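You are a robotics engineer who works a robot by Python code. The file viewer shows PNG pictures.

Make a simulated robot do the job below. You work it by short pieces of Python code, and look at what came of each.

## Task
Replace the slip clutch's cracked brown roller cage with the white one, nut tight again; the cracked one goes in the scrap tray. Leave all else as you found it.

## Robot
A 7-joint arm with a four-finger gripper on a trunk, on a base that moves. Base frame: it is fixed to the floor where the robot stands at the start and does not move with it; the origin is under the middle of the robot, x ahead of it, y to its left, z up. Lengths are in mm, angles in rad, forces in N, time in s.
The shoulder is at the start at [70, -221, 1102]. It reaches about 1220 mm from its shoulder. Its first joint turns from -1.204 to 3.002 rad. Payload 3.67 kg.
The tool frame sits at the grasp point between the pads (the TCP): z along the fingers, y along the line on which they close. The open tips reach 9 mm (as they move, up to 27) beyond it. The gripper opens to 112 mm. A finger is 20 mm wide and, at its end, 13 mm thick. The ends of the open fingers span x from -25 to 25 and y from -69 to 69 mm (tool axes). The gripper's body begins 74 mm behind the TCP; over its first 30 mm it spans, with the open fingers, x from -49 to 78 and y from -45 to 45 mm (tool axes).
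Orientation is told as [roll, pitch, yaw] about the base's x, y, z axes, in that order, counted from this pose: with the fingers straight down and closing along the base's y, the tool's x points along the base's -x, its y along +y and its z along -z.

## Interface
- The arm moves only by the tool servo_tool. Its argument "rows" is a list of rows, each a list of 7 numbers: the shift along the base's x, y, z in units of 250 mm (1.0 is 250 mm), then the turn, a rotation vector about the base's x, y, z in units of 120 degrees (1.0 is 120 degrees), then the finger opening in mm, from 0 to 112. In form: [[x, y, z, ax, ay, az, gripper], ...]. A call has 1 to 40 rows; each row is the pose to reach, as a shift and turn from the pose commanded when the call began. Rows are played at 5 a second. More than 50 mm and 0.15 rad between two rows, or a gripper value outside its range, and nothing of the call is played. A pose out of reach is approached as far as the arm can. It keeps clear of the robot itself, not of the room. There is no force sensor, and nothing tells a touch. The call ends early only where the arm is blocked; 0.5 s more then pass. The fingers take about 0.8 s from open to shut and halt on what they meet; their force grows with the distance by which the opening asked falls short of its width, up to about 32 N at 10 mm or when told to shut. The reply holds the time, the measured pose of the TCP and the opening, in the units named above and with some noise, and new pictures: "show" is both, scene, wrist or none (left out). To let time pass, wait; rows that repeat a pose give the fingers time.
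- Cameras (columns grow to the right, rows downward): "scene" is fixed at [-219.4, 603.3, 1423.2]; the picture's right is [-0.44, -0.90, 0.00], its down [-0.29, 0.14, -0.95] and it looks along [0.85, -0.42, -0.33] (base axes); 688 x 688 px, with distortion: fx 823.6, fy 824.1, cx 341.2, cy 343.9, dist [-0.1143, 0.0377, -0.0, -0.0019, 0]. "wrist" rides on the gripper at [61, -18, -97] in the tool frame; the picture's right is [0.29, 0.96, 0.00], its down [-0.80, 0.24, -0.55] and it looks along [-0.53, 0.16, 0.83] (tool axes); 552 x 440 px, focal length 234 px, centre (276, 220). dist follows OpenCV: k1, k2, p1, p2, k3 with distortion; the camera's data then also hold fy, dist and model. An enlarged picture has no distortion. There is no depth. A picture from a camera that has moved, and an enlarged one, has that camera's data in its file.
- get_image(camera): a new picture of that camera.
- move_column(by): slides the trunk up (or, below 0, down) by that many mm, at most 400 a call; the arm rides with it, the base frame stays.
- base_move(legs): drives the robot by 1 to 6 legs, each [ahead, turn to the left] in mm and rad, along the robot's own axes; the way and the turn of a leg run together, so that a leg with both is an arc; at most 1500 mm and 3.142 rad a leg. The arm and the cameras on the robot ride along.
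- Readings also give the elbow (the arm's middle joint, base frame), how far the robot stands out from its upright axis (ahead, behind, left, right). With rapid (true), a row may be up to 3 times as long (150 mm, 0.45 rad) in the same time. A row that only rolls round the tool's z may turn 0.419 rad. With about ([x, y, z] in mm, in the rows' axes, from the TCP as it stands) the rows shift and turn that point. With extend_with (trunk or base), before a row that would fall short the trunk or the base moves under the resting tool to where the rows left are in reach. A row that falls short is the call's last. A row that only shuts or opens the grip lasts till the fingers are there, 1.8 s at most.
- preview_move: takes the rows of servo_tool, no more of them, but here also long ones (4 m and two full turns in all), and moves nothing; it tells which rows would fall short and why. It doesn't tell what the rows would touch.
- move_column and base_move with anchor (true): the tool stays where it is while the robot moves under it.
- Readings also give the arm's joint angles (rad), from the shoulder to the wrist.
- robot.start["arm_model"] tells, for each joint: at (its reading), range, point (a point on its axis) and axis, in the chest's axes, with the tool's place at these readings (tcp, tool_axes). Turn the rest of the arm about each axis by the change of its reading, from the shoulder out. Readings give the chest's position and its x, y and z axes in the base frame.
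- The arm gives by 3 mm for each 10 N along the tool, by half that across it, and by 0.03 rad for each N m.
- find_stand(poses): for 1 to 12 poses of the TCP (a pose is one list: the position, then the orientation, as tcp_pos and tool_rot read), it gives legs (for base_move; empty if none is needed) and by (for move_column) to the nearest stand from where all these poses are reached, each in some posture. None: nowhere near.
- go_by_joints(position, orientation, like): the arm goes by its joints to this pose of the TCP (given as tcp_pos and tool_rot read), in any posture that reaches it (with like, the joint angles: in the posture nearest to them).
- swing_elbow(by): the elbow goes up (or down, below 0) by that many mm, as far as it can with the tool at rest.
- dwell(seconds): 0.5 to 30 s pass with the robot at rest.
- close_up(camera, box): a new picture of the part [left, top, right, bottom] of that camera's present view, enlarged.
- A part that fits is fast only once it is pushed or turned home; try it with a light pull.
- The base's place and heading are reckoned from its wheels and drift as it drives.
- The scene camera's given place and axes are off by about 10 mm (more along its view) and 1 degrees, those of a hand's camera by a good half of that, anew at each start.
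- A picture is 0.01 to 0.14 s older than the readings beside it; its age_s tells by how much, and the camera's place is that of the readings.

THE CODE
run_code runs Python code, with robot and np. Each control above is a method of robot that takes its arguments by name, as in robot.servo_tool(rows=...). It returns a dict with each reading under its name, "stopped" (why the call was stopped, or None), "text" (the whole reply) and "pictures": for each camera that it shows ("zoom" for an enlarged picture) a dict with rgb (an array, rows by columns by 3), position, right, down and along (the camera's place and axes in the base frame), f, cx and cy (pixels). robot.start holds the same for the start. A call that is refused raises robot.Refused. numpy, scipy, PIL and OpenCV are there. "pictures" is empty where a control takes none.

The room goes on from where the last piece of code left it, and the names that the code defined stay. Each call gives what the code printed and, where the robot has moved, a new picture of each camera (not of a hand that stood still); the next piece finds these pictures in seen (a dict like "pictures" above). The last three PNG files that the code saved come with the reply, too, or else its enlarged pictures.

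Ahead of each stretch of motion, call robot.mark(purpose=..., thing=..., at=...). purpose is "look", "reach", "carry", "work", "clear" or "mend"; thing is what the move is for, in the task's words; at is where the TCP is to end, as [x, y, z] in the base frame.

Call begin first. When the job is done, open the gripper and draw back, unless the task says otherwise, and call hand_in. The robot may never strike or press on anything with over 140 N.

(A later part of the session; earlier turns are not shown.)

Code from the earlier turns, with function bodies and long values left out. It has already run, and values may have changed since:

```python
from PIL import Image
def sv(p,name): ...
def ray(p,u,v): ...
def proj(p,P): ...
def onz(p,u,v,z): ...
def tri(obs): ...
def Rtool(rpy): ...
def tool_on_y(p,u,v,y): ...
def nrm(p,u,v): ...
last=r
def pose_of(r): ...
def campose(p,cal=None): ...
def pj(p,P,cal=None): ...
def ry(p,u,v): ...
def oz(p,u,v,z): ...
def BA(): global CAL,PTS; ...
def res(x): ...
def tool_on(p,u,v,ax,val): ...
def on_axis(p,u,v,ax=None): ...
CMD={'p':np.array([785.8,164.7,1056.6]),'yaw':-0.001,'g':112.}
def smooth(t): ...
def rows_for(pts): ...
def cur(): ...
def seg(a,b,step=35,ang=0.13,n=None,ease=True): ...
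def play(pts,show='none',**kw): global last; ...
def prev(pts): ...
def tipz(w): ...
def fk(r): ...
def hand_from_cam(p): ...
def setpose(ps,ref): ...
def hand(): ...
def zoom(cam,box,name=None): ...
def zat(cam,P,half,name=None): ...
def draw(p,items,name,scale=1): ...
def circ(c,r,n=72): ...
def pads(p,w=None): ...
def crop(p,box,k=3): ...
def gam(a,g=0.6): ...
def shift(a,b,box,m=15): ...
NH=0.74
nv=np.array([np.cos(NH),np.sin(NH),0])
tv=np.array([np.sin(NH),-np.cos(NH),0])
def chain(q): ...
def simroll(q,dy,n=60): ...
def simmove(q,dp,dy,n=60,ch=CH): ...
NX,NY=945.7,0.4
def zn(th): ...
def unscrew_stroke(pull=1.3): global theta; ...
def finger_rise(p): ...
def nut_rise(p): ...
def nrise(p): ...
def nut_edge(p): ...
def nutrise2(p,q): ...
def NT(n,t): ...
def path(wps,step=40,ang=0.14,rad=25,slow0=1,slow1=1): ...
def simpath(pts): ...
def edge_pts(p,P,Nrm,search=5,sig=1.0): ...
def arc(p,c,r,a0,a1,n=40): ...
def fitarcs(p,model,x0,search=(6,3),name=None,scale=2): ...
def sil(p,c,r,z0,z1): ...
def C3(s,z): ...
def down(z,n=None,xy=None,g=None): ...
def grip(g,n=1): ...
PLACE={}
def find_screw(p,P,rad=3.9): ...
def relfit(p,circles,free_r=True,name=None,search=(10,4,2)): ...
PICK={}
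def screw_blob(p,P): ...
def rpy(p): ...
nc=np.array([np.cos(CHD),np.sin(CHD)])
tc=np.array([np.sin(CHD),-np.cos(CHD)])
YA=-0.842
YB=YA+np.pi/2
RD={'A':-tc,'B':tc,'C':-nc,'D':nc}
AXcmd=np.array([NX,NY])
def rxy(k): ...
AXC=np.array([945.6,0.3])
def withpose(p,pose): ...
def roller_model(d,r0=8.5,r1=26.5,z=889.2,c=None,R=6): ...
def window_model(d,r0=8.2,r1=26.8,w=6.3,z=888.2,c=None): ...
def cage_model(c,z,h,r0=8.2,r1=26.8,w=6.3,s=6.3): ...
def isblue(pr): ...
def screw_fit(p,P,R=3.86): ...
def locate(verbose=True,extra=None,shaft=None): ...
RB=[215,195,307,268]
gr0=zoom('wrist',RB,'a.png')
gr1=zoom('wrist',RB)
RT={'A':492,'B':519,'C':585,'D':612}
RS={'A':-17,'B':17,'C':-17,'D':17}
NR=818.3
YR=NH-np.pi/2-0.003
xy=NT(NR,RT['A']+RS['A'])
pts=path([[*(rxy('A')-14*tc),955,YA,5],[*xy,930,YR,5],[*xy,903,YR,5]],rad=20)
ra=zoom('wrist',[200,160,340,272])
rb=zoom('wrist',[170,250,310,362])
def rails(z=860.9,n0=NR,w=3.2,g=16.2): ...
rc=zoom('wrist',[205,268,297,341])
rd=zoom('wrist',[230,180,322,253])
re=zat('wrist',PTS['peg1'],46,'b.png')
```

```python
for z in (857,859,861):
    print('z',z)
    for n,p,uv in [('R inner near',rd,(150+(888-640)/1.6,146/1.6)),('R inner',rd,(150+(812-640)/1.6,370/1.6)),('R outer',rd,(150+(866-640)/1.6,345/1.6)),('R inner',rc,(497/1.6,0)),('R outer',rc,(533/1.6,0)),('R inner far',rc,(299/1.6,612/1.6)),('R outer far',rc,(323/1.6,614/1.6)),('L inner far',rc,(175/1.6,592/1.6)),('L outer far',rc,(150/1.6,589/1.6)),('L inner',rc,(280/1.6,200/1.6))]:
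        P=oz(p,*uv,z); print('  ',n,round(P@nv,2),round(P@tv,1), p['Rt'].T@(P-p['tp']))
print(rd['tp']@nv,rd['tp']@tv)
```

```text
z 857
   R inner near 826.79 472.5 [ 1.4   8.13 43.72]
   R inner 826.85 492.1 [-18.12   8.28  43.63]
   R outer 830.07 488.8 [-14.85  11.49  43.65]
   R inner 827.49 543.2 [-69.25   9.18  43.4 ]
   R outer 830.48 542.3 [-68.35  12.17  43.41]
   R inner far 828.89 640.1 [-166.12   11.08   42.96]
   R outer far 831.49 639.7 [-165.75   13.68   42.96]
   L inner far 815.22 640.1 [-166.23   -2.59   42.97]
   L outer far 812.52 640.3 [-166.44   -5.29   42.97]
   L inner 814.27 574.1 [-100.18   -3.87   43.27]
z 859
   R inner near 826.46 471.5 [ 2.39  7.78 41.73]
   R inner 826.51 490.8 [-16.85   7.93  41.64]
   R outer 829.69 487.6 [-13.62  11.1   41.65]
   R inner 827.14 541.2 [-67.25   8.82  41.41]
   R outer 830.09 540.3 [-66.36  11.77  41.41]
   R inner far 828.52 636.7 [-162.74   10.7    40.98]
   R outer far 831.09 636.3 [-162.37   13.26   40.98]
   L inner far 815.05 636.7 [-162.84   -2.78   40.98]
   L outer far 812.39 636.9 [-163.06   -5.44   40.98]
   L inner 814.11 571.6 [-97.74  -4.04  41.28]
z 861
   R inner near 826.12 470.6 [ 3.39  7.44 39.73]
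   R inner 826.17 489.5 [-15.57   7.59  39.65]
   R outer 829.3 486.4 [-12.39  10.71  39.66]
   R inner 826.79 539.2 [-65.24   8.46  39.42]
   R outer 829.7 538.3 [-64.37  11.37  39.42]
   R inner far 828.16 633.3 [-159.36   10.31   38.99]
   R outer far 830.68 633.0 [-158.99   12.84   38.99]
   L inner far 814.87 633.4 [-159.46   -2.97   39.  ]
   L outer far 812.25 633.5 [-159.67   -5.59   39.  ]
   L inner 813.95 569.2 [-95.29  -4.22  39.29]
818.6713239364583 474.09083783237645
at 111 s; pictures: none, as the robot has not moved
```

```python
YR=-0.818
def railpose(k,z,g):
    t=RT[k]+RS[k]; return np.array([*NT(819.55+0.0124*(t-492),t),z,YR,g])
play(path([railpose('A',895,5),railpose('A',887.6,5)],slow1=1.5,rad=3)); PLACE['A']=cur()
g1=zoom('wrist',RB)
robot.mark(purpose='clear',thing='roller 1',at=list(railpose('A',920,20)[:3]))
play(grip(20))
g2=zoom('wrist',RB); Image.fromarray(np.hstack([g1['rgb'],g2['rgb']])).save('c.png'); PIMG={'A':g2}
robot.mark(purpose='reach',thing='roller 2',at=[*rxy('B'),915])
pts=path([railpose('A',935,20),[*(AXcmd+20*nc),1020,YA,22],[*rxy('B'),1000,YA,22],[*rxy('B'),930,YA,22]],rad=25)
print(np.array(pts))
play(pts)
pose=locate()
a3=withpose(zat('wrist',[*(AXC+12*RD['B']),890],46),pose)
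draw(a3,roller_model(RD['B'])+window_model(RD['B']),'a.png',2)
print('roller in tool',pose[1].T@(np.array([*(AXC+17.5*RD['B']),889.2])-pose[0]))
b1=zat('scene',[*NT(770,560),885],80,'b.png')
```

```text
t 111.7 cmd [925.34 201.7  887.6   -0.82   5.  ] tcp [925.1, 202.4, 889.9] err [-0.24  0.7   2.3 ] rot [0.001, -0.002, -0.822] grip 11.5 j [2.44, -0.211, 0.775, 1.906, -0.579, -0.667, 2.03]
t 112.3 cmd [925.34 201.7  887.6   -0.82  20.  ] tcp [925.2, 200.9, 888.1] err [-0.14 -0.8   0.5 ] rot [0.0, -0.003, -0.815] grip 20.2 j [2.44, -0.211, 0.773, 1.906, -0.583, -0.665, 2.026]
[[ 925.34  201.7   893.46   -0.82   20.  ]
 [ 925.34  201.7   905.82   -0.82   20.  ]
 [ 925.66  200.02  924.49   -0.82   20.02]
 [ 928.72  183.72  942.89   -0.82   20.19]
 [ 934.07  155.17  956.04   -0.82   20.5 ]
 [ 940.41  121.36  971.33   -0.83   20.85]
 [ 946.91   86.72  987.     -0.83   21.22]
 [ 953.41   52.08 1002.66   -0.84   21.59]
 [ 960.     17.32 1015.07   -0.84   21.93]
 [ 966.09  -12.7  1005.87   -0.84   22.  ]
 [ 968.61  -24.85  982.63   -0.84   22.  ]
 [ 968.71  -25.31  961.14   -0.84   22.  ]
 [ 968.71  -25.31  945.2    -0.84   22.  ]
 [ 968.71  -25.31  934.84   -0.84   22.  ]
 [ 968.71  -25.31  930.     -0.84   22.  ]]
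t 115.8 cmd [968.71 -25.31 930.    -0.84  22.  ] tcp [969.8, -24.0, 929.5] err [ 1.09  1.31 -0.5 ] rot [0.003, 0.0, -0.846] grip 20.9 j [2.519, 0.162, 0.569, 2.105, -0.733, -0.691, 1.857]
   screwL [ 1.42 -5.98] 69 0.06
   screwF [-4.84 -7.8 ] 64 0.07
   screwR [-5.39  0.03] 61 0.08
located [968.83 -24.93 929.  ] minus cmd [ 0.12  0.38 -1.  ] rpy [   1.51    0.47 -845.09] n 3 res 1.17
roller in tool [16.77 -0.62 39.81]
at 116 s; pictures: scene, wrist, c.png, a.png, b.png
```

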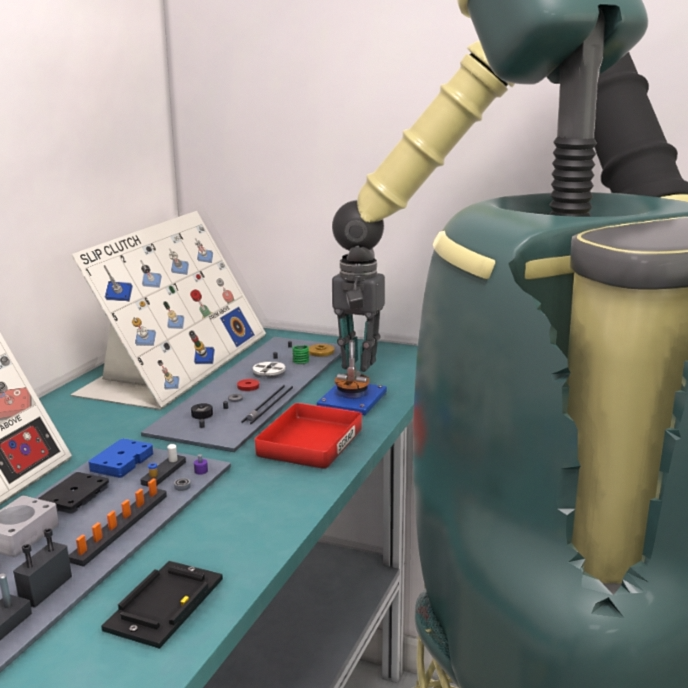

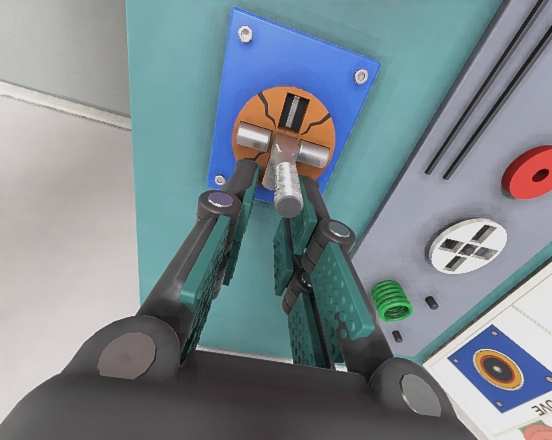

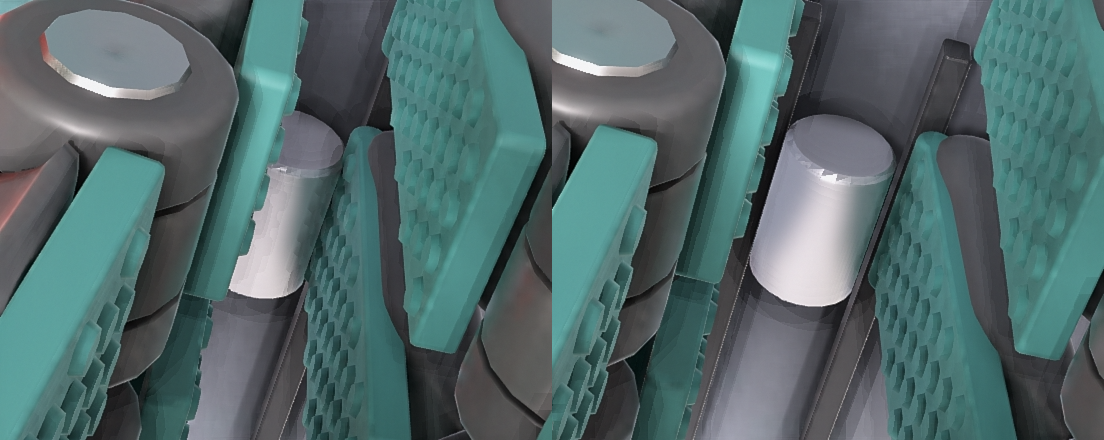

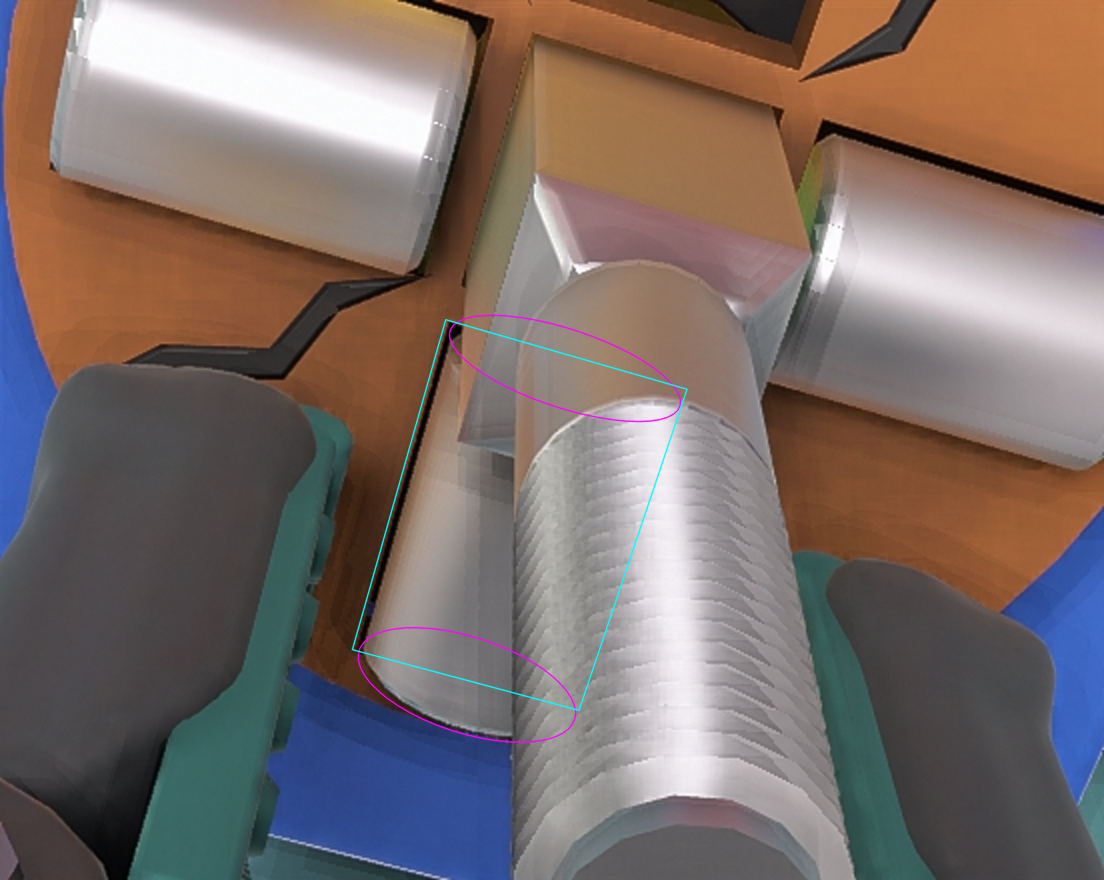

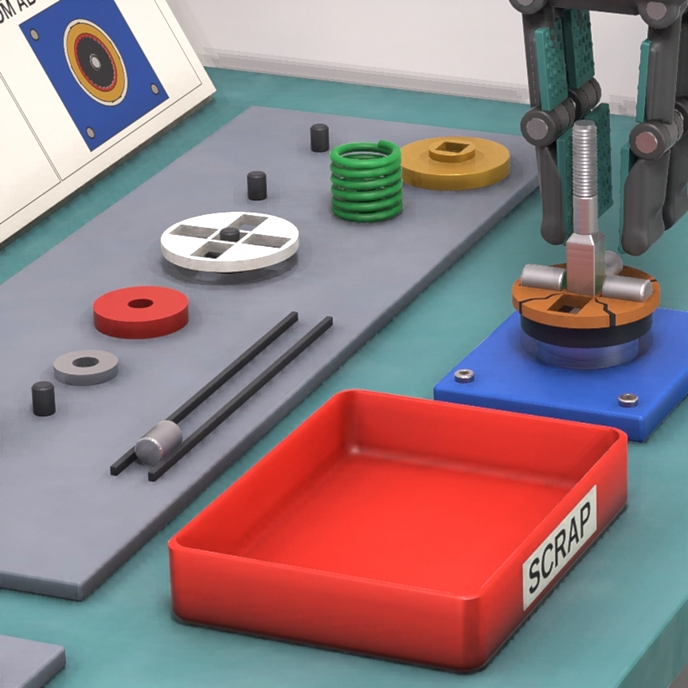

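```python
xy=rxy('B')-0.55*nc+0.1*tc
play(down(915.4,xy=xy,g=18)+[[*xy,915.4,YA,5]]); PICK['B']=cur()
RB2=[228,140,320,213]
gB0=zoom('wrist',RB2); poseB=locate(); print('roller in tool',poseB[1].T@(np.array([*(AXC+17.5*RD['B']),889.2])-poseB[0]))
draw(withpose(gB0,poseB),roller_model(RD['B']),'a.png',2)
b1=zat('scene',[NX+15,NY-15,900],35,'b.png')
```

```text
t 117.5 cmd [968.36 -25.75 915.4   -0.84   5.  ] tcp [968.5, -25.1, 915.4] err [0.14 0.65 0.  ] rot [0.004, 0.001, -0.846] grip 12.2 j [2.503, 0.148, 0.555, 2.108, -0.74, -0.66, 1.861]
   screwL [-10.59   3.41] 71 0.02
   screwF [-6.27  7.61] 72 0.04
   screwR [-3.41  1.19] 72 0.04
located [968.52 -25.84 915.53] minus cmd [ 0.16 -0.09  0.13] rpy [   4.49    2.64 -844.51] n 3 res 0.73
roller in tool [17.2   0.17 26.38]
at 118 s; pictures: scene, wrist, a.png, b.png
```

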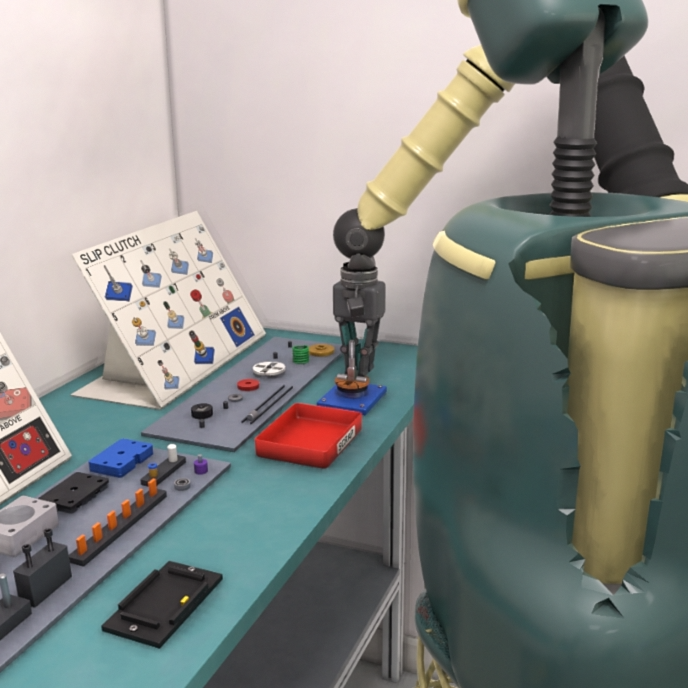

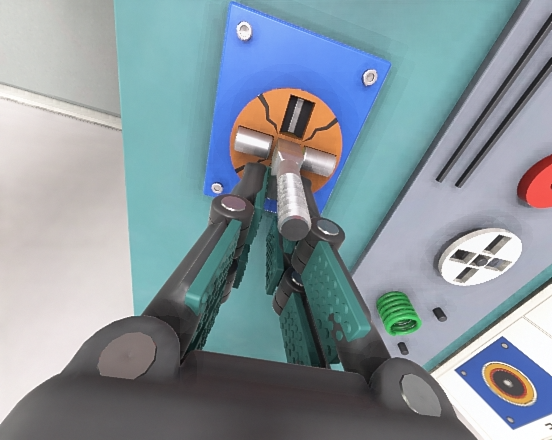

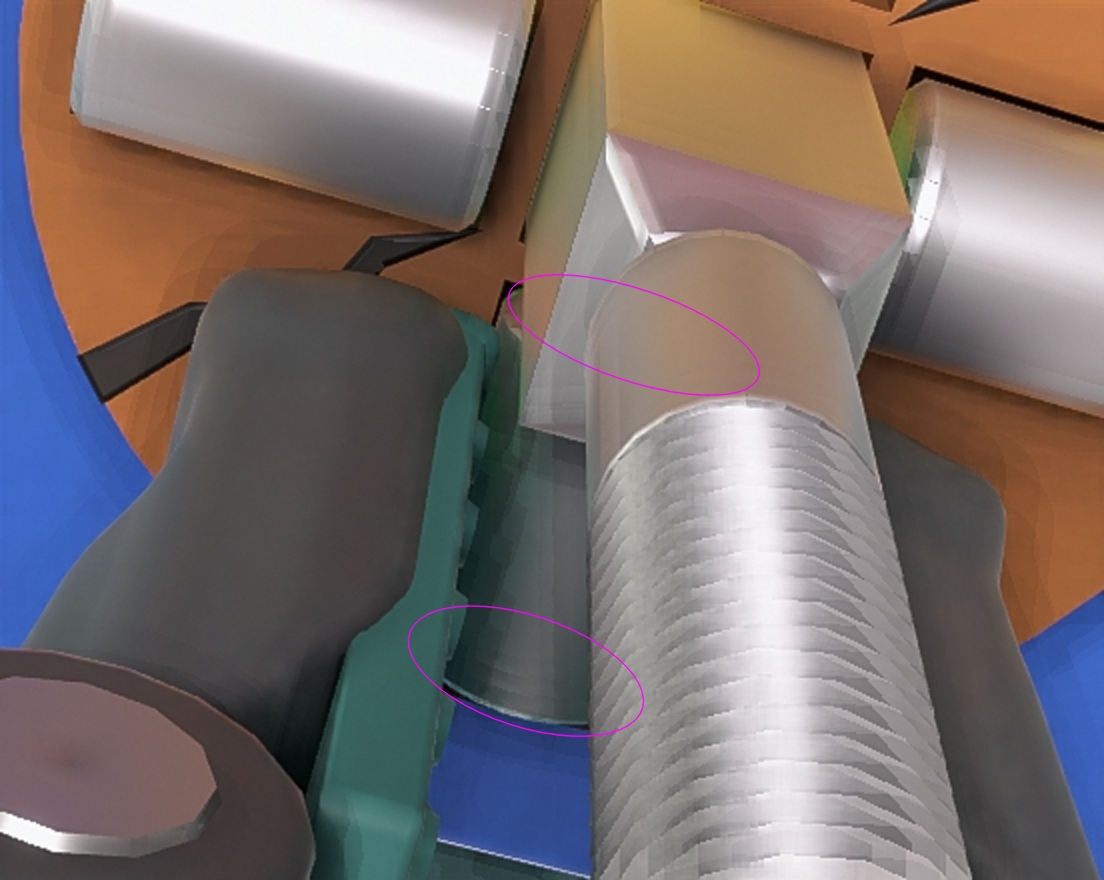

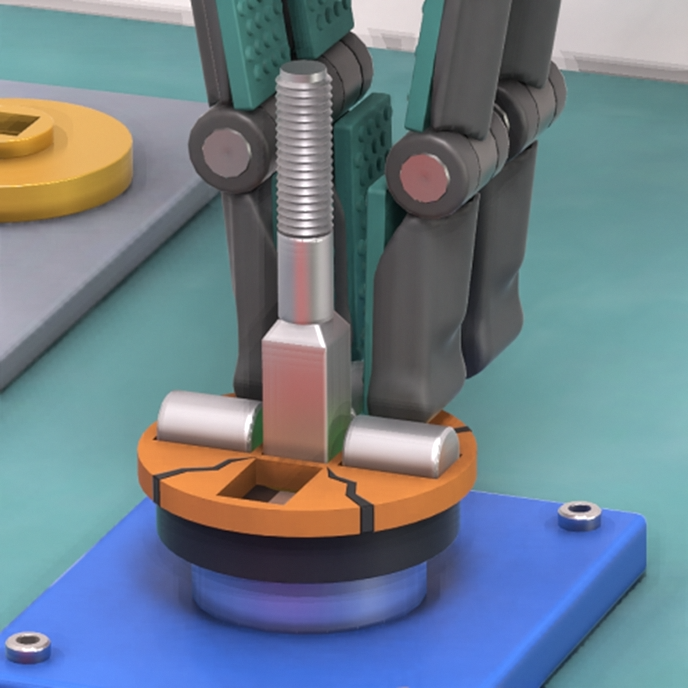

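```python
robot.mark(purpose='carry',thing='roller 2',at=list(railpose('B',888,5)[:3]))
p0=PICK['B'][:2]
pts=path([[*p0,934,YA,5],[*(p0+10*tc+12*nc),946,YA,5],[*(p0+8*tc+75*nc),948,YA,5],railpose('B',930,5),railpose('B',900,5)],rad=22,slow0=1.3)
print(np.array([[p[:2]@nv[:2],p[:2]@tv[:2],p[2]] for p in pts]))
play(pts)
gB1=zoom('wrist',RB2)
def railcheck(p,k,name):
    hp=hand(); draw(p,[],name,2)
def rails_tool(p,dz,y0=0):
    return [(p['tp']+np.array([[x,y0+y,dz] for x in (-60,60)])@p['Rt'].T,(255,0,255)) for y in (-9.65,-6.65,6.65,9.65)]
ra=zoom('wrist',[220,100,340,196]); 
draw(ra,rails_tool(ra,900-859.2),'a.png',2); sv(gB1,'c.png')
b1=zat('scene',[*CMD['p'][:2],872],40,'b.png')
```

```text
[[697.74 671.97 919.93]
 [698.   672.19 929.14]
 [703.94 677.24 940.25]
 [720.63 681.49 945.94]
 [743.92 681.35 947.09]
 [770.39 674.43 947.07]
 [784.22 645.45 943.61]
 [795.13 612.15 939.47]
 [804.61 583.25 935.88]
 [812.46 559.29 932.9 ]
 [818.41 541.15 927.23]
 [820.1  536.   914.1 ]
 [820.1  536.   904.44]
 [820.1  536.   900.  ]]
t 120.7 cmd [967.03 157.16 900.    -0.82   5.  ] tcp [967.4, 157.1, 898.8] err [ 0.37 -0.06 -1.2 ] rot [-0.003, 0.002, -0.818] grip 12.2 j [2.409, -0.117, 0.733, 1.89, -0.628, -0.71, 1.965]
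at 121 s; pictures: scene, wrist, a.png, c.png, b.png
```

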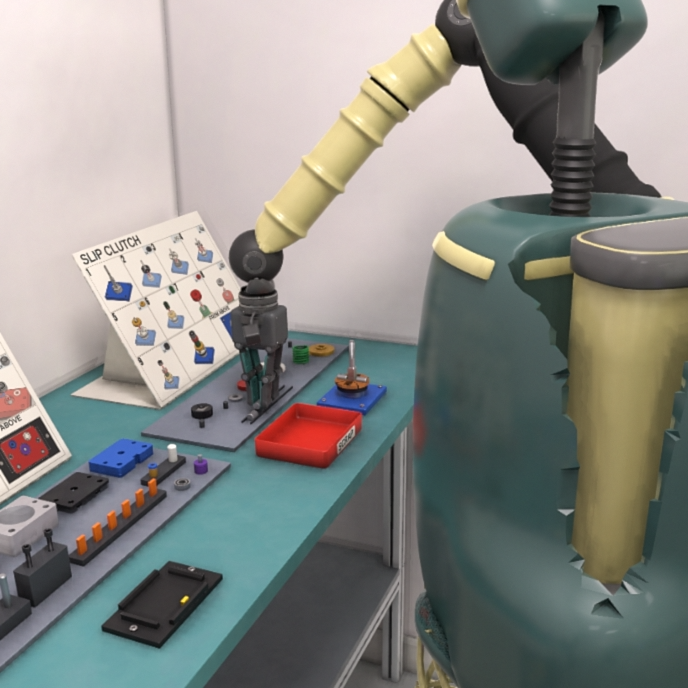

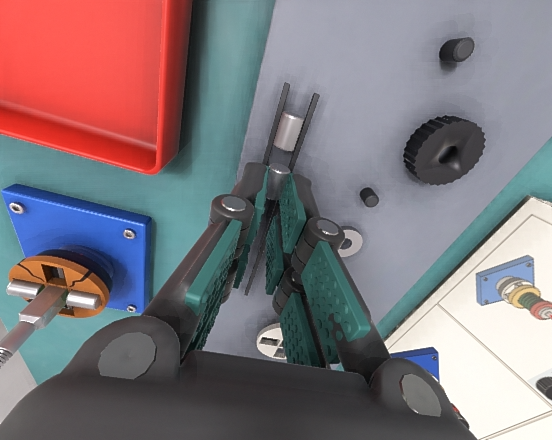

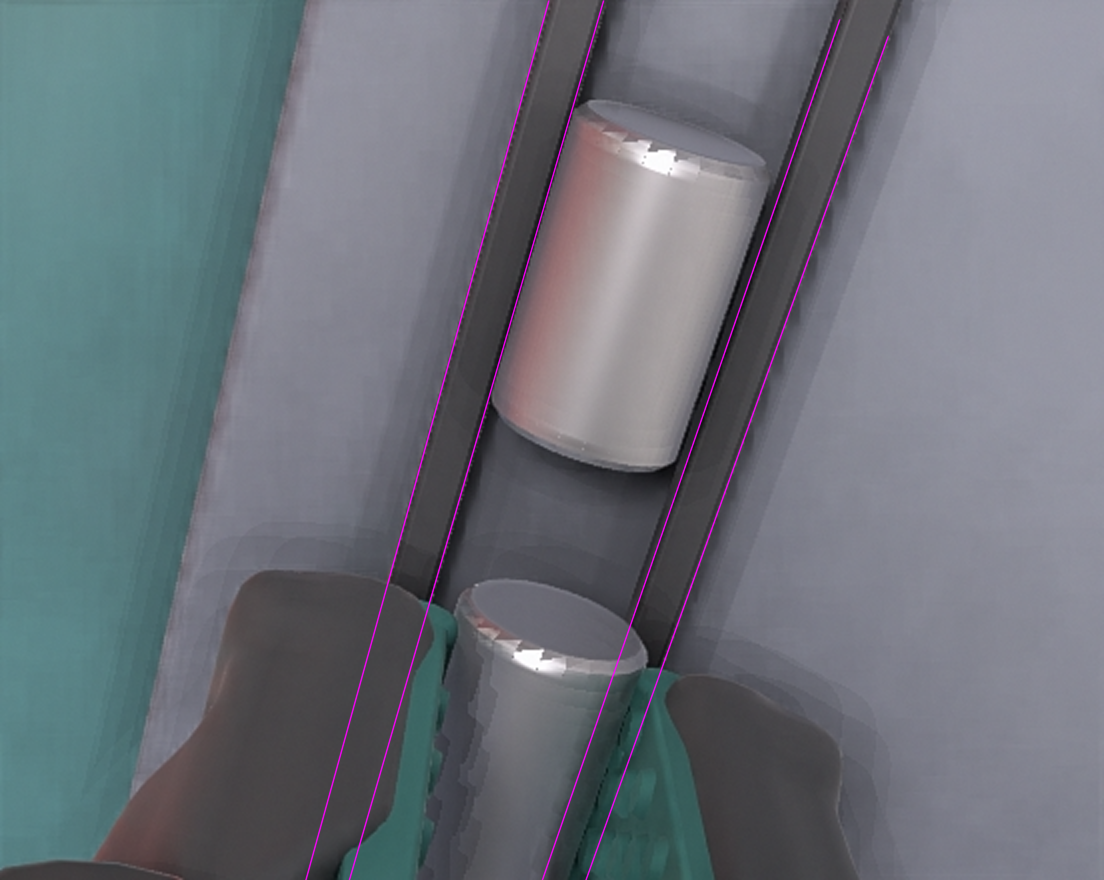

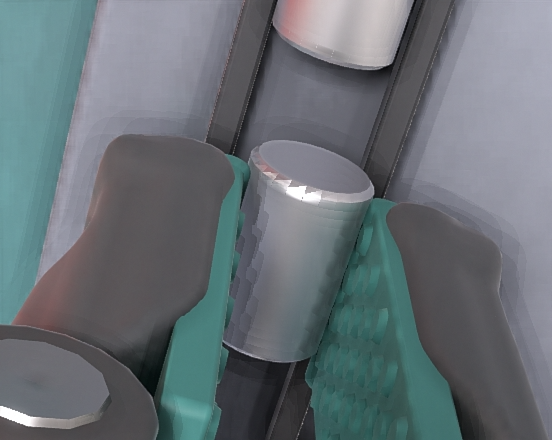

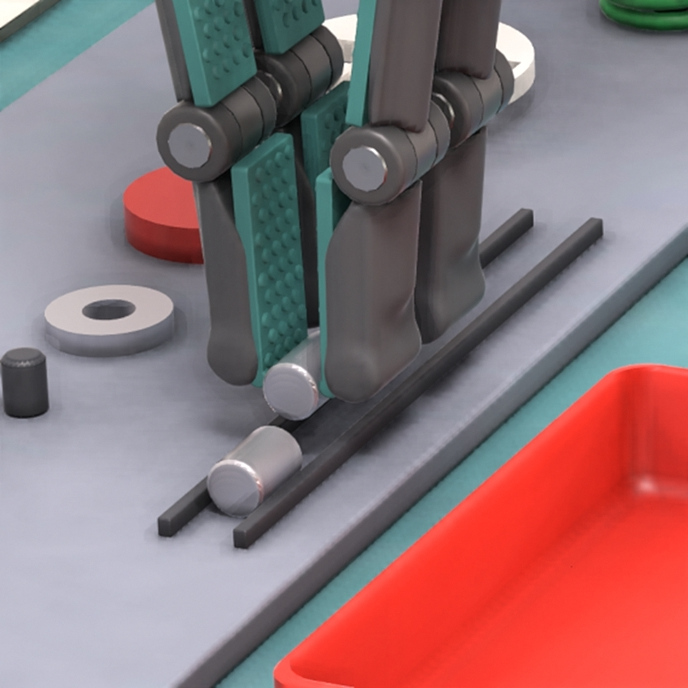

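```python
play(down(888.3)); PLACE['B']=cur()
g1=zoom('wrist',RB2)
robot.mark(purpose='clear',thing='roller 2',at=list(railpose('B',920,20)[:3]))
play(grip(20))
g2=zoom('wrist',RB2); Image.fromarray(np.hstack([g1['rgb'],g2['rgb']])).save('c.png'); PIMG['B']=g2
robot.mark(purpose='reach',thing='roller 3',at=[*rxy('C'),915])
pts=path([railpose('B',935,20),[*NT(710,590),1015,0.25,22],[*rxy('C'),1000,YB,22],[*rxy('C'),930,YB,22]],rad=25)
print(np.array([[p[:2]@nv[:2],p[:2]@tv[:2],p[2],p[3]] for p in pts]))
if simpath(pts)<868:
    play(pts); print(np.array(last['elbow'])@tv)
    pose=locate()
    a3=withpose(zat('wrist',[*(AXC+12*RD['C']),890],46),pose)
    draw(a3,roller_model(RD['C'])+window_model(RD['C']),'a.png',2)
    print('roller in tool',pose[1].T@(np.array([*(AXC+17.5*RD['C']),889.2])-pose[0]))
b1=zat('scene',[*NT(770,560),885],80,'b.png')
```

```text
t 121.7 cmd [967.03 157.16 888.3   -0.82   5.  ] tcp [967.5, 157.4, 889.1] err [0.47 0.24 0.8 ] rot [-0.003, 0.004, -0.818] grip 12.2 j [2.4, -0.126, 0.723, 1.894, -0.63, -0.691, 1.967]
t 122.5 cmd [967.03 157.16 888.3   -0.82  20.  ] tcp [967.6, 157.9, 888.5] err [0.57 0.74 0.2 ] rot [-0.003, 0.004, -0.818] grip 20.0 j [2.4, -0.126, 0.723, 1.894, -0.63, -0.691, 1.967]
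[[ 820.1   536.    894.03   -0.82]
 [ 820.1   536.    906.05   -0.82]
 [ 818.85  536.61  924.27   -0.81]
 [ 807.72  542.07  943.23   -0.7 ]
 [ 794.01  548.79  953.95   -0.56]
 [ 780.31  555.52  963.91   -0.43]
 [ 766.6   562.24  973.87   -0.3 ]
 [ 752.89  568.96  983.84   -0.17]
 [ 739.18  575.69  993.8    -0.03]
 [ 725.48  582.48 1003.61    0.1 ]
 [ 712.03  590.9  1009.79    0.23]
 [ 698.94  601.65 1010.79    0.37]
 [ 686.16  614.45 1007.2     0.5 ]
 [ 673.43  627.51 1001.32    0.63]
 [ 664.44  636.73  981.21    0.73]
 [ 664.14  637.03  960.31    0.73]
 [ 664.14  637.03  944.81    0.73]
 [ 664.14  637.03  934.73    0.73]
 [ 664.14  637.03  930.      0.73]]
sim rows 19 max elbow t 855 q end [ 2.33  0.42  0.87  2.21 -1.13 -0.95  0.67] j7 0.62 1.96
t 126.7 cmd [919.99 -22.61 930.     0.73  22.  ] tcp [921.3, -21.3, 928.7] err [ 1.31  1.31 -1.3 ] rot [0.002, -0.001, 0.725] grip 21.0 j [2.327, 0.417, 0.862, 2.21, -1.129, -0.944, 0.67]
853.8098566704227
   screwF [0.16 3.67] 48 0.05
   screwR [-2.59  3.57] 65 0.09
located [920.51 -22.23 928.26] minus cmd [ 0.52  0.37 -1.74] rpy [  3.42  -2.13 724.67] n 2 res 0.05
roller in tool [-16.14   0.01  39.09]
at 127 s; pictures: scene, wrist, c.png, a.png, b.png
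```

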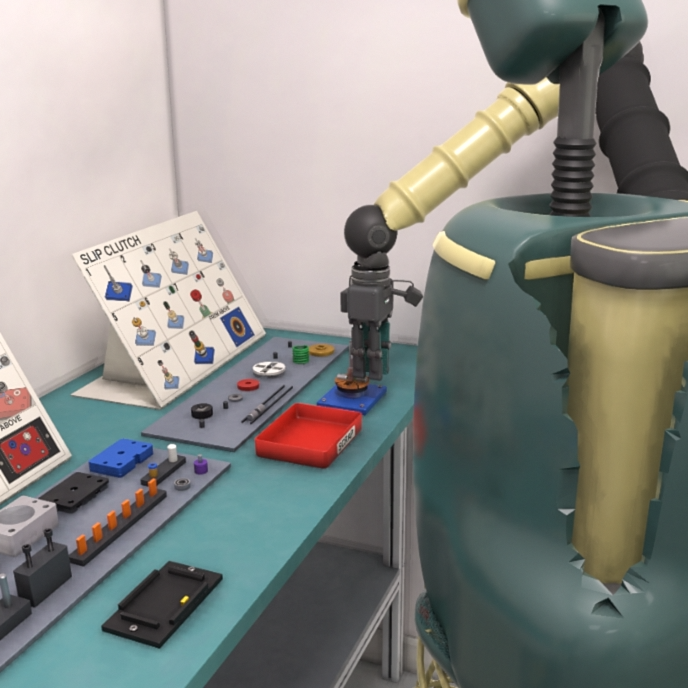

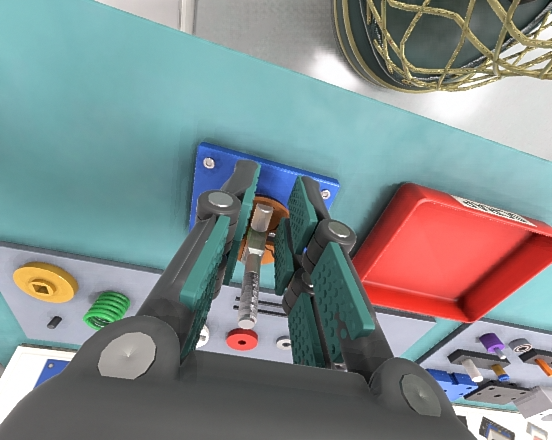

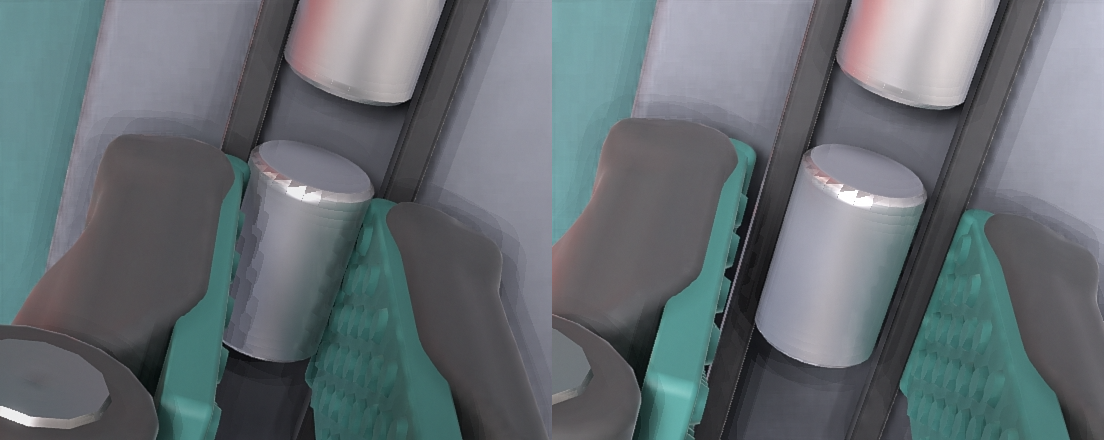

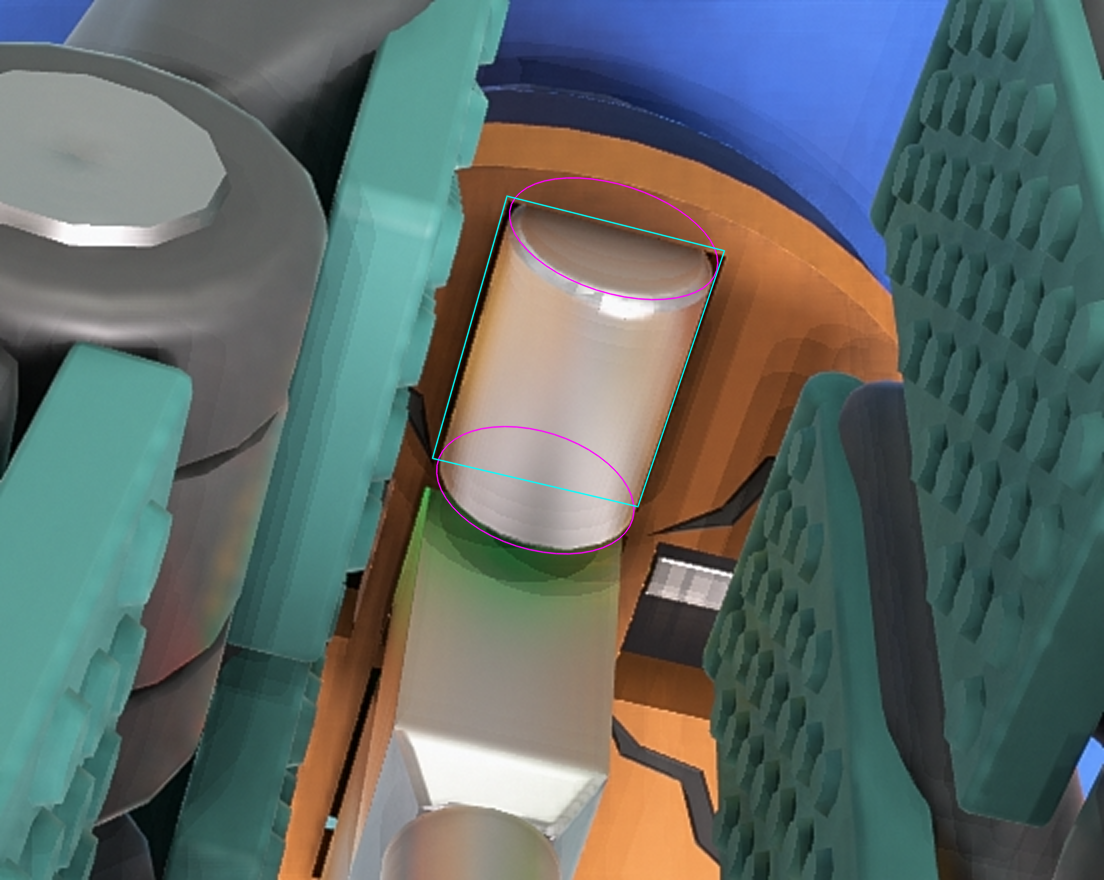

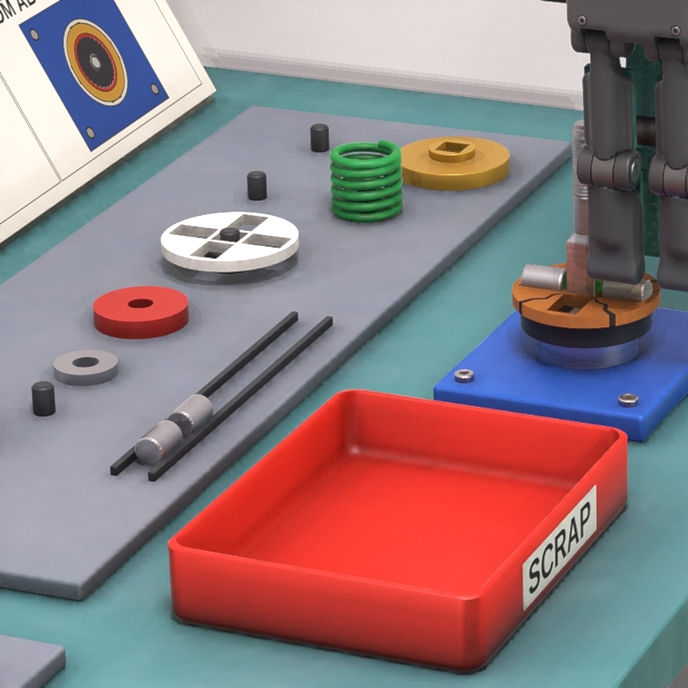

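```python
xy=rxy('C')-0.7*nc
play(down(916.1,xy=xy,g=18)+[[*xy,916.1,YB,5]]); PICK['C']=cur()
gC0=zoom('wrist',RB); poseC=locate(); print('roller in tool',poseC[1].T@(np.array([*(AXC+17.5*RD['C']),889.2])-poseC[0]))
Image.fromarray(np.hstack([gr0['rgb'],gC0['rgb']])).save('a.png')
b1=zat('scene',[NX-15,NY-15,900],35,'b.png')
```

```text
t 128.0 cmd [919.47 -23.07 916.1    0.73   5.  ] tcp [921.3, -22.0, 916.4] err [1.83 1.07 0.3 ] rot [0.002, -0.005, 0.73] grip 12.1 j [2.309, 0.41, 0.852, 2.215, -1.159, -0.925, 0.682]
   screwF [ 7.28 -8.5 ] 72 0.04
   screwR [ 9.36 -6.32] 71 0.08
   screw4 [ 8.87 -6.76] 34 0.01
located [919.74 -22.06 915.5 ] minus cmd [ 0.27  1.02 -0.6 ] rpy [  4.29  -3.45 732.31] n 3 res 0.74
roller in tool [-16.59  -0.73  26.35]
at 128 s; pictures: scene, wrist, a.png, b.png
```

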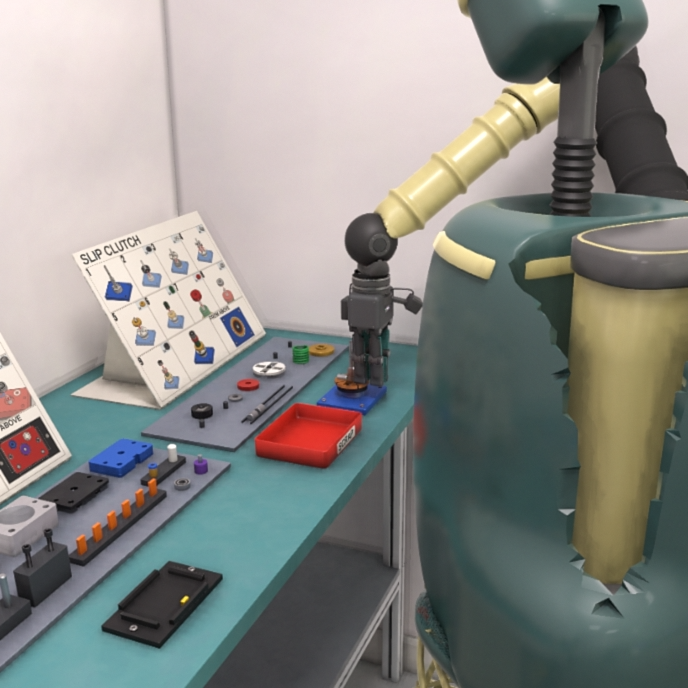

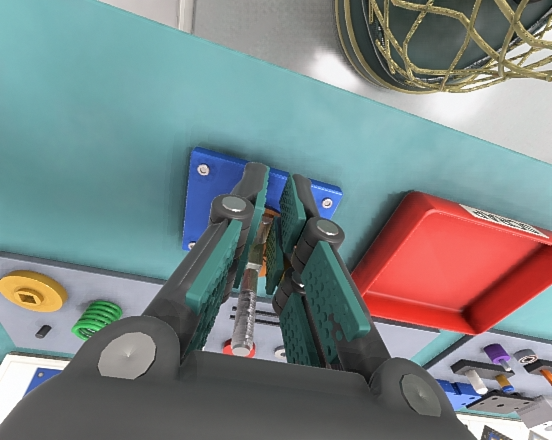

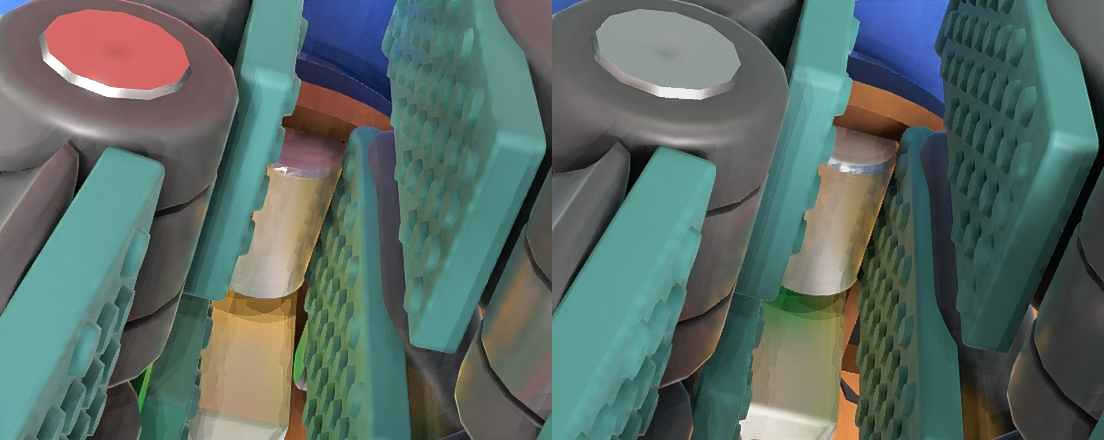

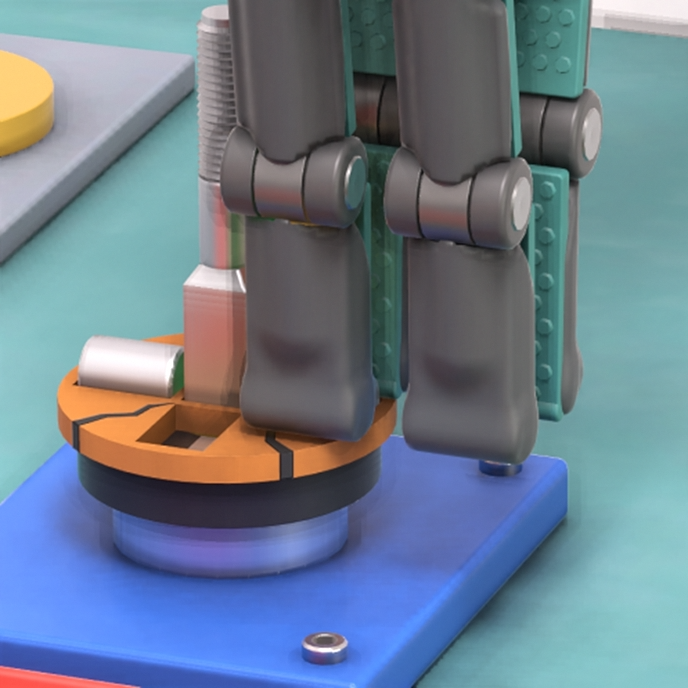

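```python
def shaft_clear(pts,held=33):
    a=cur(); best=1e9
    for b in pts:
        for s in np.linspace(0,1,8):
            p=a+(b-a)*s
            R=Rtool([0,0,p[3]]); d=R.T@(np.array([*AXcmd,0])-np.array([p[0],p[1],0]))
            dx=max(abs(d[0])-27.5,0); dy=max(abs(d[1])-(p[4]/2+26),0); h=max(np.hypot(dx,dy)-5,0); v=max(p[2]-held-959,0)
            best=min(best,np.hypot(h,v))
        a=b
    print('shaft clearance',round(best,1)); return best
robot.mark(purpose='carry',thing='roller 3',at=list(railpose('C',888,5)[:3]))
p0=PICK['C'][:2]
def orbit(r,yaw,z,g): return [*(AXcmd+r*np.array([-np.cos(yaw),-np.sin(yaw)])),z,yaw,g]
pts=path([[*p0,932,YB,5],orbit(44,0.55,944,5),orbit(52,0.0,950,5),orbit(56,-0.6,950,5),[*NT(740,574),946,YR,5],railpose('C',930,5),railpose('C',900,5)],rad=22,slow0=1.3)
shaft_clear(pts[3:]); simpath(pts)
print(np.array([[p[:2]@nv[:2],p[:2]@tv[:2],p[2],p[3]] for p in pts]))
play(pts)
gC1=zoom('wrist',RB)
ra=zoom('wrist',[220,110,360,222]); 
draw(ra,rails_tool(ra,900-859.2),'a.png',2); sv(gC1,'c.png')
b1=zat('scene',[*CMD['p'][:2],872],40,'b.png')
```

```text
shaft clearance 2.7
sim rows 19 max elbow t 855 q end [ 2.36 -0.04  0.75  1.88 -0.73 -0.75  2.  ] j7 0.68 2.0
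[[663.44 637.03 920.97   0.73]
 [662.72 636.31 930.9    0.71]
 [657.77 630.76 940.76   0.59]
 [656.79 624.25 944.55   0.45]
 [657.49 617.61 946.57   0.31]
 [658.87 611.02 948.01   0.18]
 [661.44 605.   949.07   0.04]
 [665.28 599.58 949.72  -0.1 ]
 [670.29 594.72 949.99  -0.23]
 [676.23 590.25 949.99  -0.37]
 [684.57 585.7  949.77  -0.51]
 [699.5  580.88 948.96  -0.65]
 [732.11 575.49 946.31  -0.78]
 [765.13 572.13 941.    -0.82]
 [792.38 570.1  935.59  -0.82]
 [813.27 568.54 929.04  -0.82]
 [820.49 568.   915.34  -0.82]
 [820.49 568.   904.79  -0.82]
 [820.49 568.   900.    -0.82]]
t 132.4 cmd [988.9  133.8  900.    -0.82   5.  ] tcp [990.2, 134.6, 900.9] err [1.3 0.8 0.9] rot [0.004, 0.004, -0.815] grip 12.1 j [2.358, -0.033, 0.749, 1.883, -0.735, -0.756, 1.991]
at 132 s; pictures: scene, wrist, a.png, c.png, b.png
```

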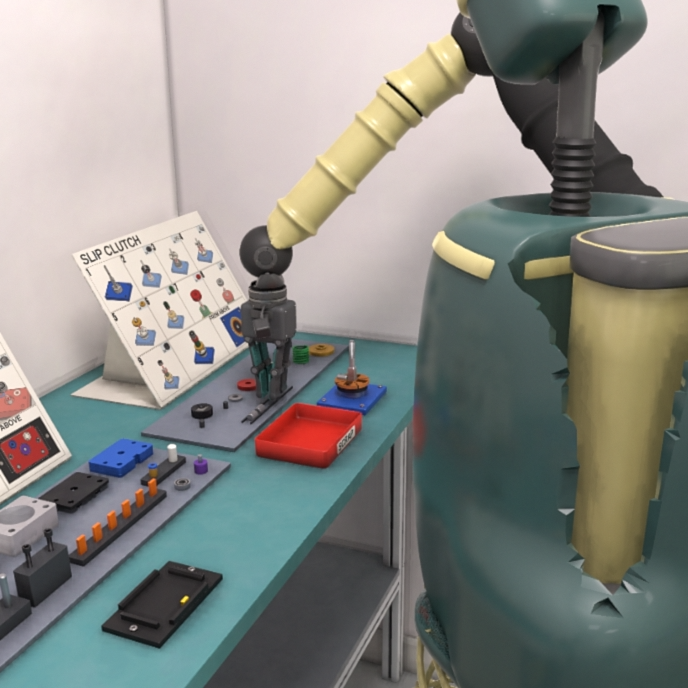

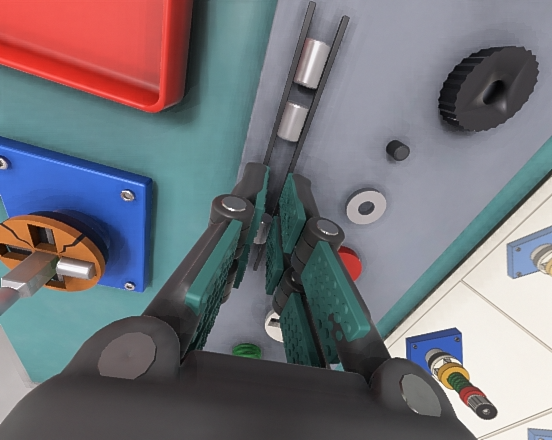

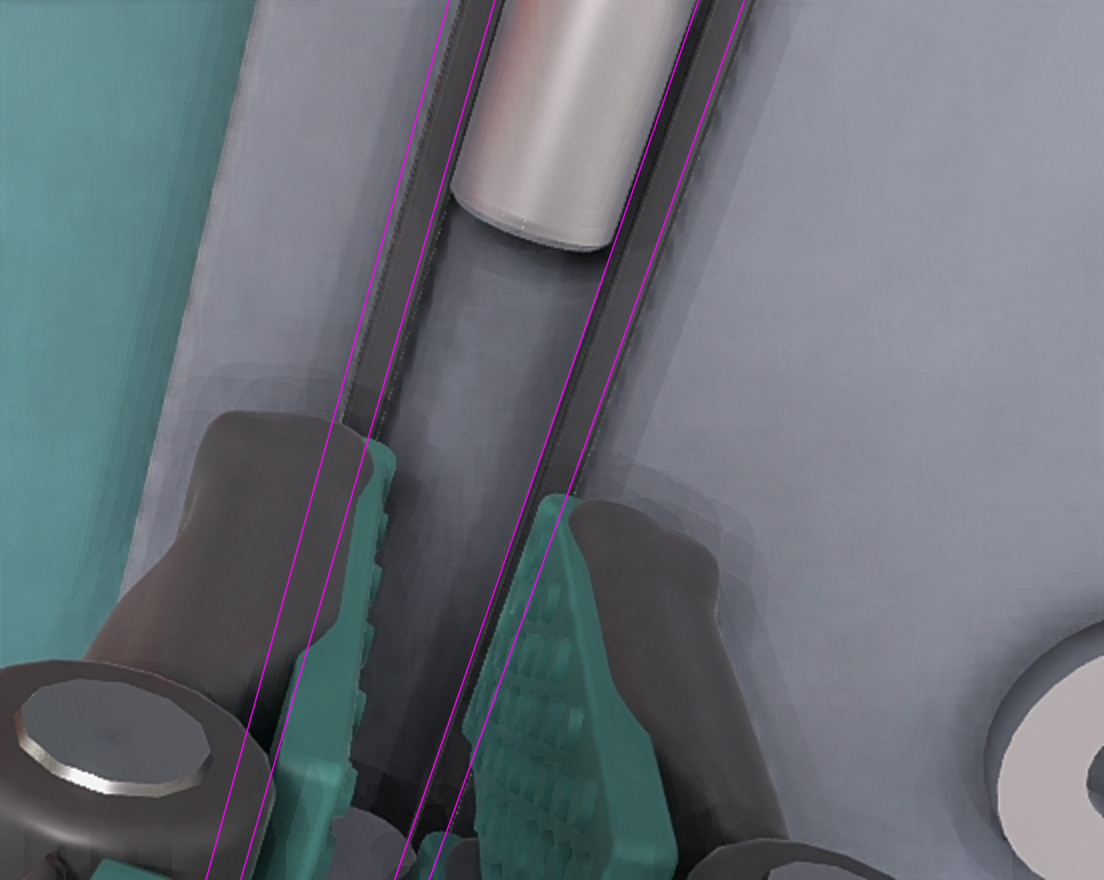

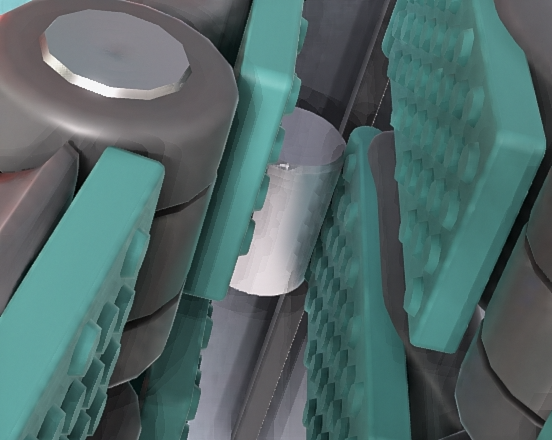

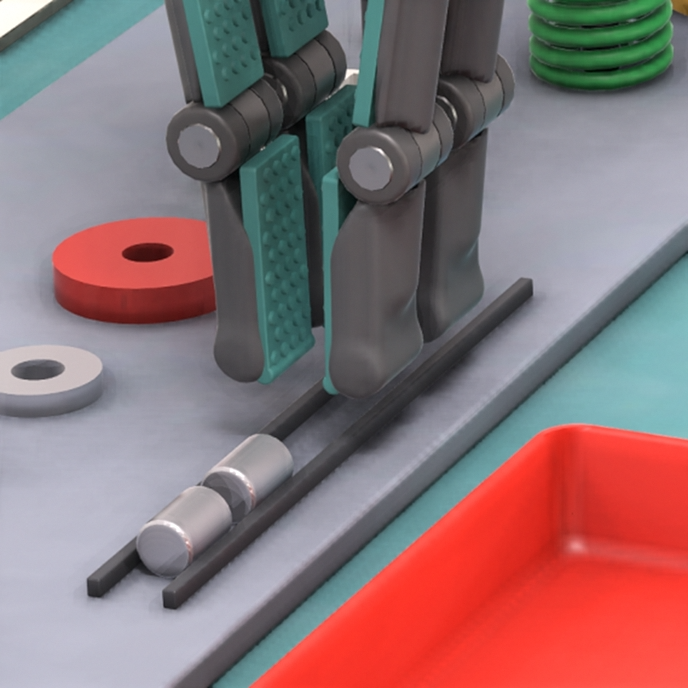

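```python
play(down(888.4,xy=CMD['p'][:2]+0.7*nc)); PLACE['C']=cur()
g1=zoom('wrist',RB)
robot.mark(purpose='clear',thing='roller 3',at=list(railpose('C',920,20)[:3]))
play(grip(20))
g2=zoom('wrist',RB); Image.fromarray(np.hstack([g1['rgb'],g2['rgb']])).save('c.png'); PIMG['C']=g2
robot.mark(purpose='reach',thing='roller 4',at=[*rxy('D'),915])
pts=path([[*CMD['p'][:2],925,YR,20],[*(AXcmd+58*nc-3*tc),955,0.66,22],[*rxy('D'),944,YB,22],[*rxy('D'),930,YB,22]],rad=25)
print(np.array([[p[:2]@nv[:2],p[:2]@tv[:2],p[2],p[3]] for p in pts]))
if shaft_clear(pts)>1.5 and simpath(pts)<868:
    play(pts); print(np.array(last['elbow'])@tv)
    pose=locate()
    a3=withpose(zat('wrist',[*(AXC+12*RD['D']),890],46),pose)
    draw(a3,roller_model(RD['D'])+window_model(RD['D']),'a.png',2)
    print('roller in tool',pose[1].T@(np.array([*(AXC+17.5*RD['D']),889.2])-pose[0]))
b1=zat('scene',[*NT(770,580),885],80,'b.png')
```

```text
t 133.2 cmd [989.42 134.26 888.4   -0.82   5.  ] tcp [991.3, 133.9, 890.3] err [ 1.88 -0.36  1.9 ] rot [0.005, -0.004, -0.811] grip 12.1 j [2.351, -0.051, 0.735, 1.881, -0.74, -0.737, 1.998]
t 133.8 cmd [989.42 134.26 888.4   -0.82  20.  ] tcp [990.0, 134.0, 887.8] err [ 0.58 -0.26 -0.6 ] rot [0.003, -0.004, -0.811] grip 19.6 j [2.349, -0.052, 0.733, 1.881, -0.74, -0.735, 1.998]
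[[821.19 568.01 894.49  -0.82]
 [821.19 568.01 907.42  -0.82]
 [817.14 572.21 922.68  -0.73]
 [811.09 578.49 928.91  -0.59]
 [805.04 584.77 932.5   -0.45]
 [798.99 591.04 935.32  -0.31]
 [792.94 597.32 938.14  -0.17]
 [786.89 603.6  940.95  -0.03]
 [780.84 609.88 943.76   0.11]
 [774.79 616.15 946.57   0.24]
 [768.55 622.43 949.27   0.38]
 [761.31 628.69 951.37   0.52]
 [751.01 634.89 951.61   0.66]
 [736.59 637.32 944.46   0.72]
 [733.14 637.72 934.83   0.73]
 [733.14 637.72 930.     0.73]]
shaft clearance 2.0
sim rows 16 max elbow t 852 q end [ 2.24  0.35  0.93  2.05 -1.11 -1.    0.63] j7 0.62 1.99
t 137.4 cmd [971.41  23.41 930.     0.73  22.  ] tcp [971.1, 23.8, 929.9] err [-0.31  0.39 -0.1 ] rot [0.001, -0.002, 0.729] grip 21.8 j [2.241, 0.351, 0.929, 2.056, -1.108, -1.004, 0.632]
853.3936993686272
   screwL [-11.65   2.09] 41 0.0
   screwF [-16.02   4.44] 72 0.08
   screwR [-15.67   4.95] 72 0.06
   screw4 [-11.57   4.1 ] 63 0.09
located [970.82  22.76 929.63] minus cmd [-0.59 -0.65 -0.37] rpy [  3.29  -2.67 727.66] n 4 res 1.12
roller in tool [16.38 -0.09 40.38]
at 137 s; pictures: scene, wrist, c.png, a.png, b.png
```

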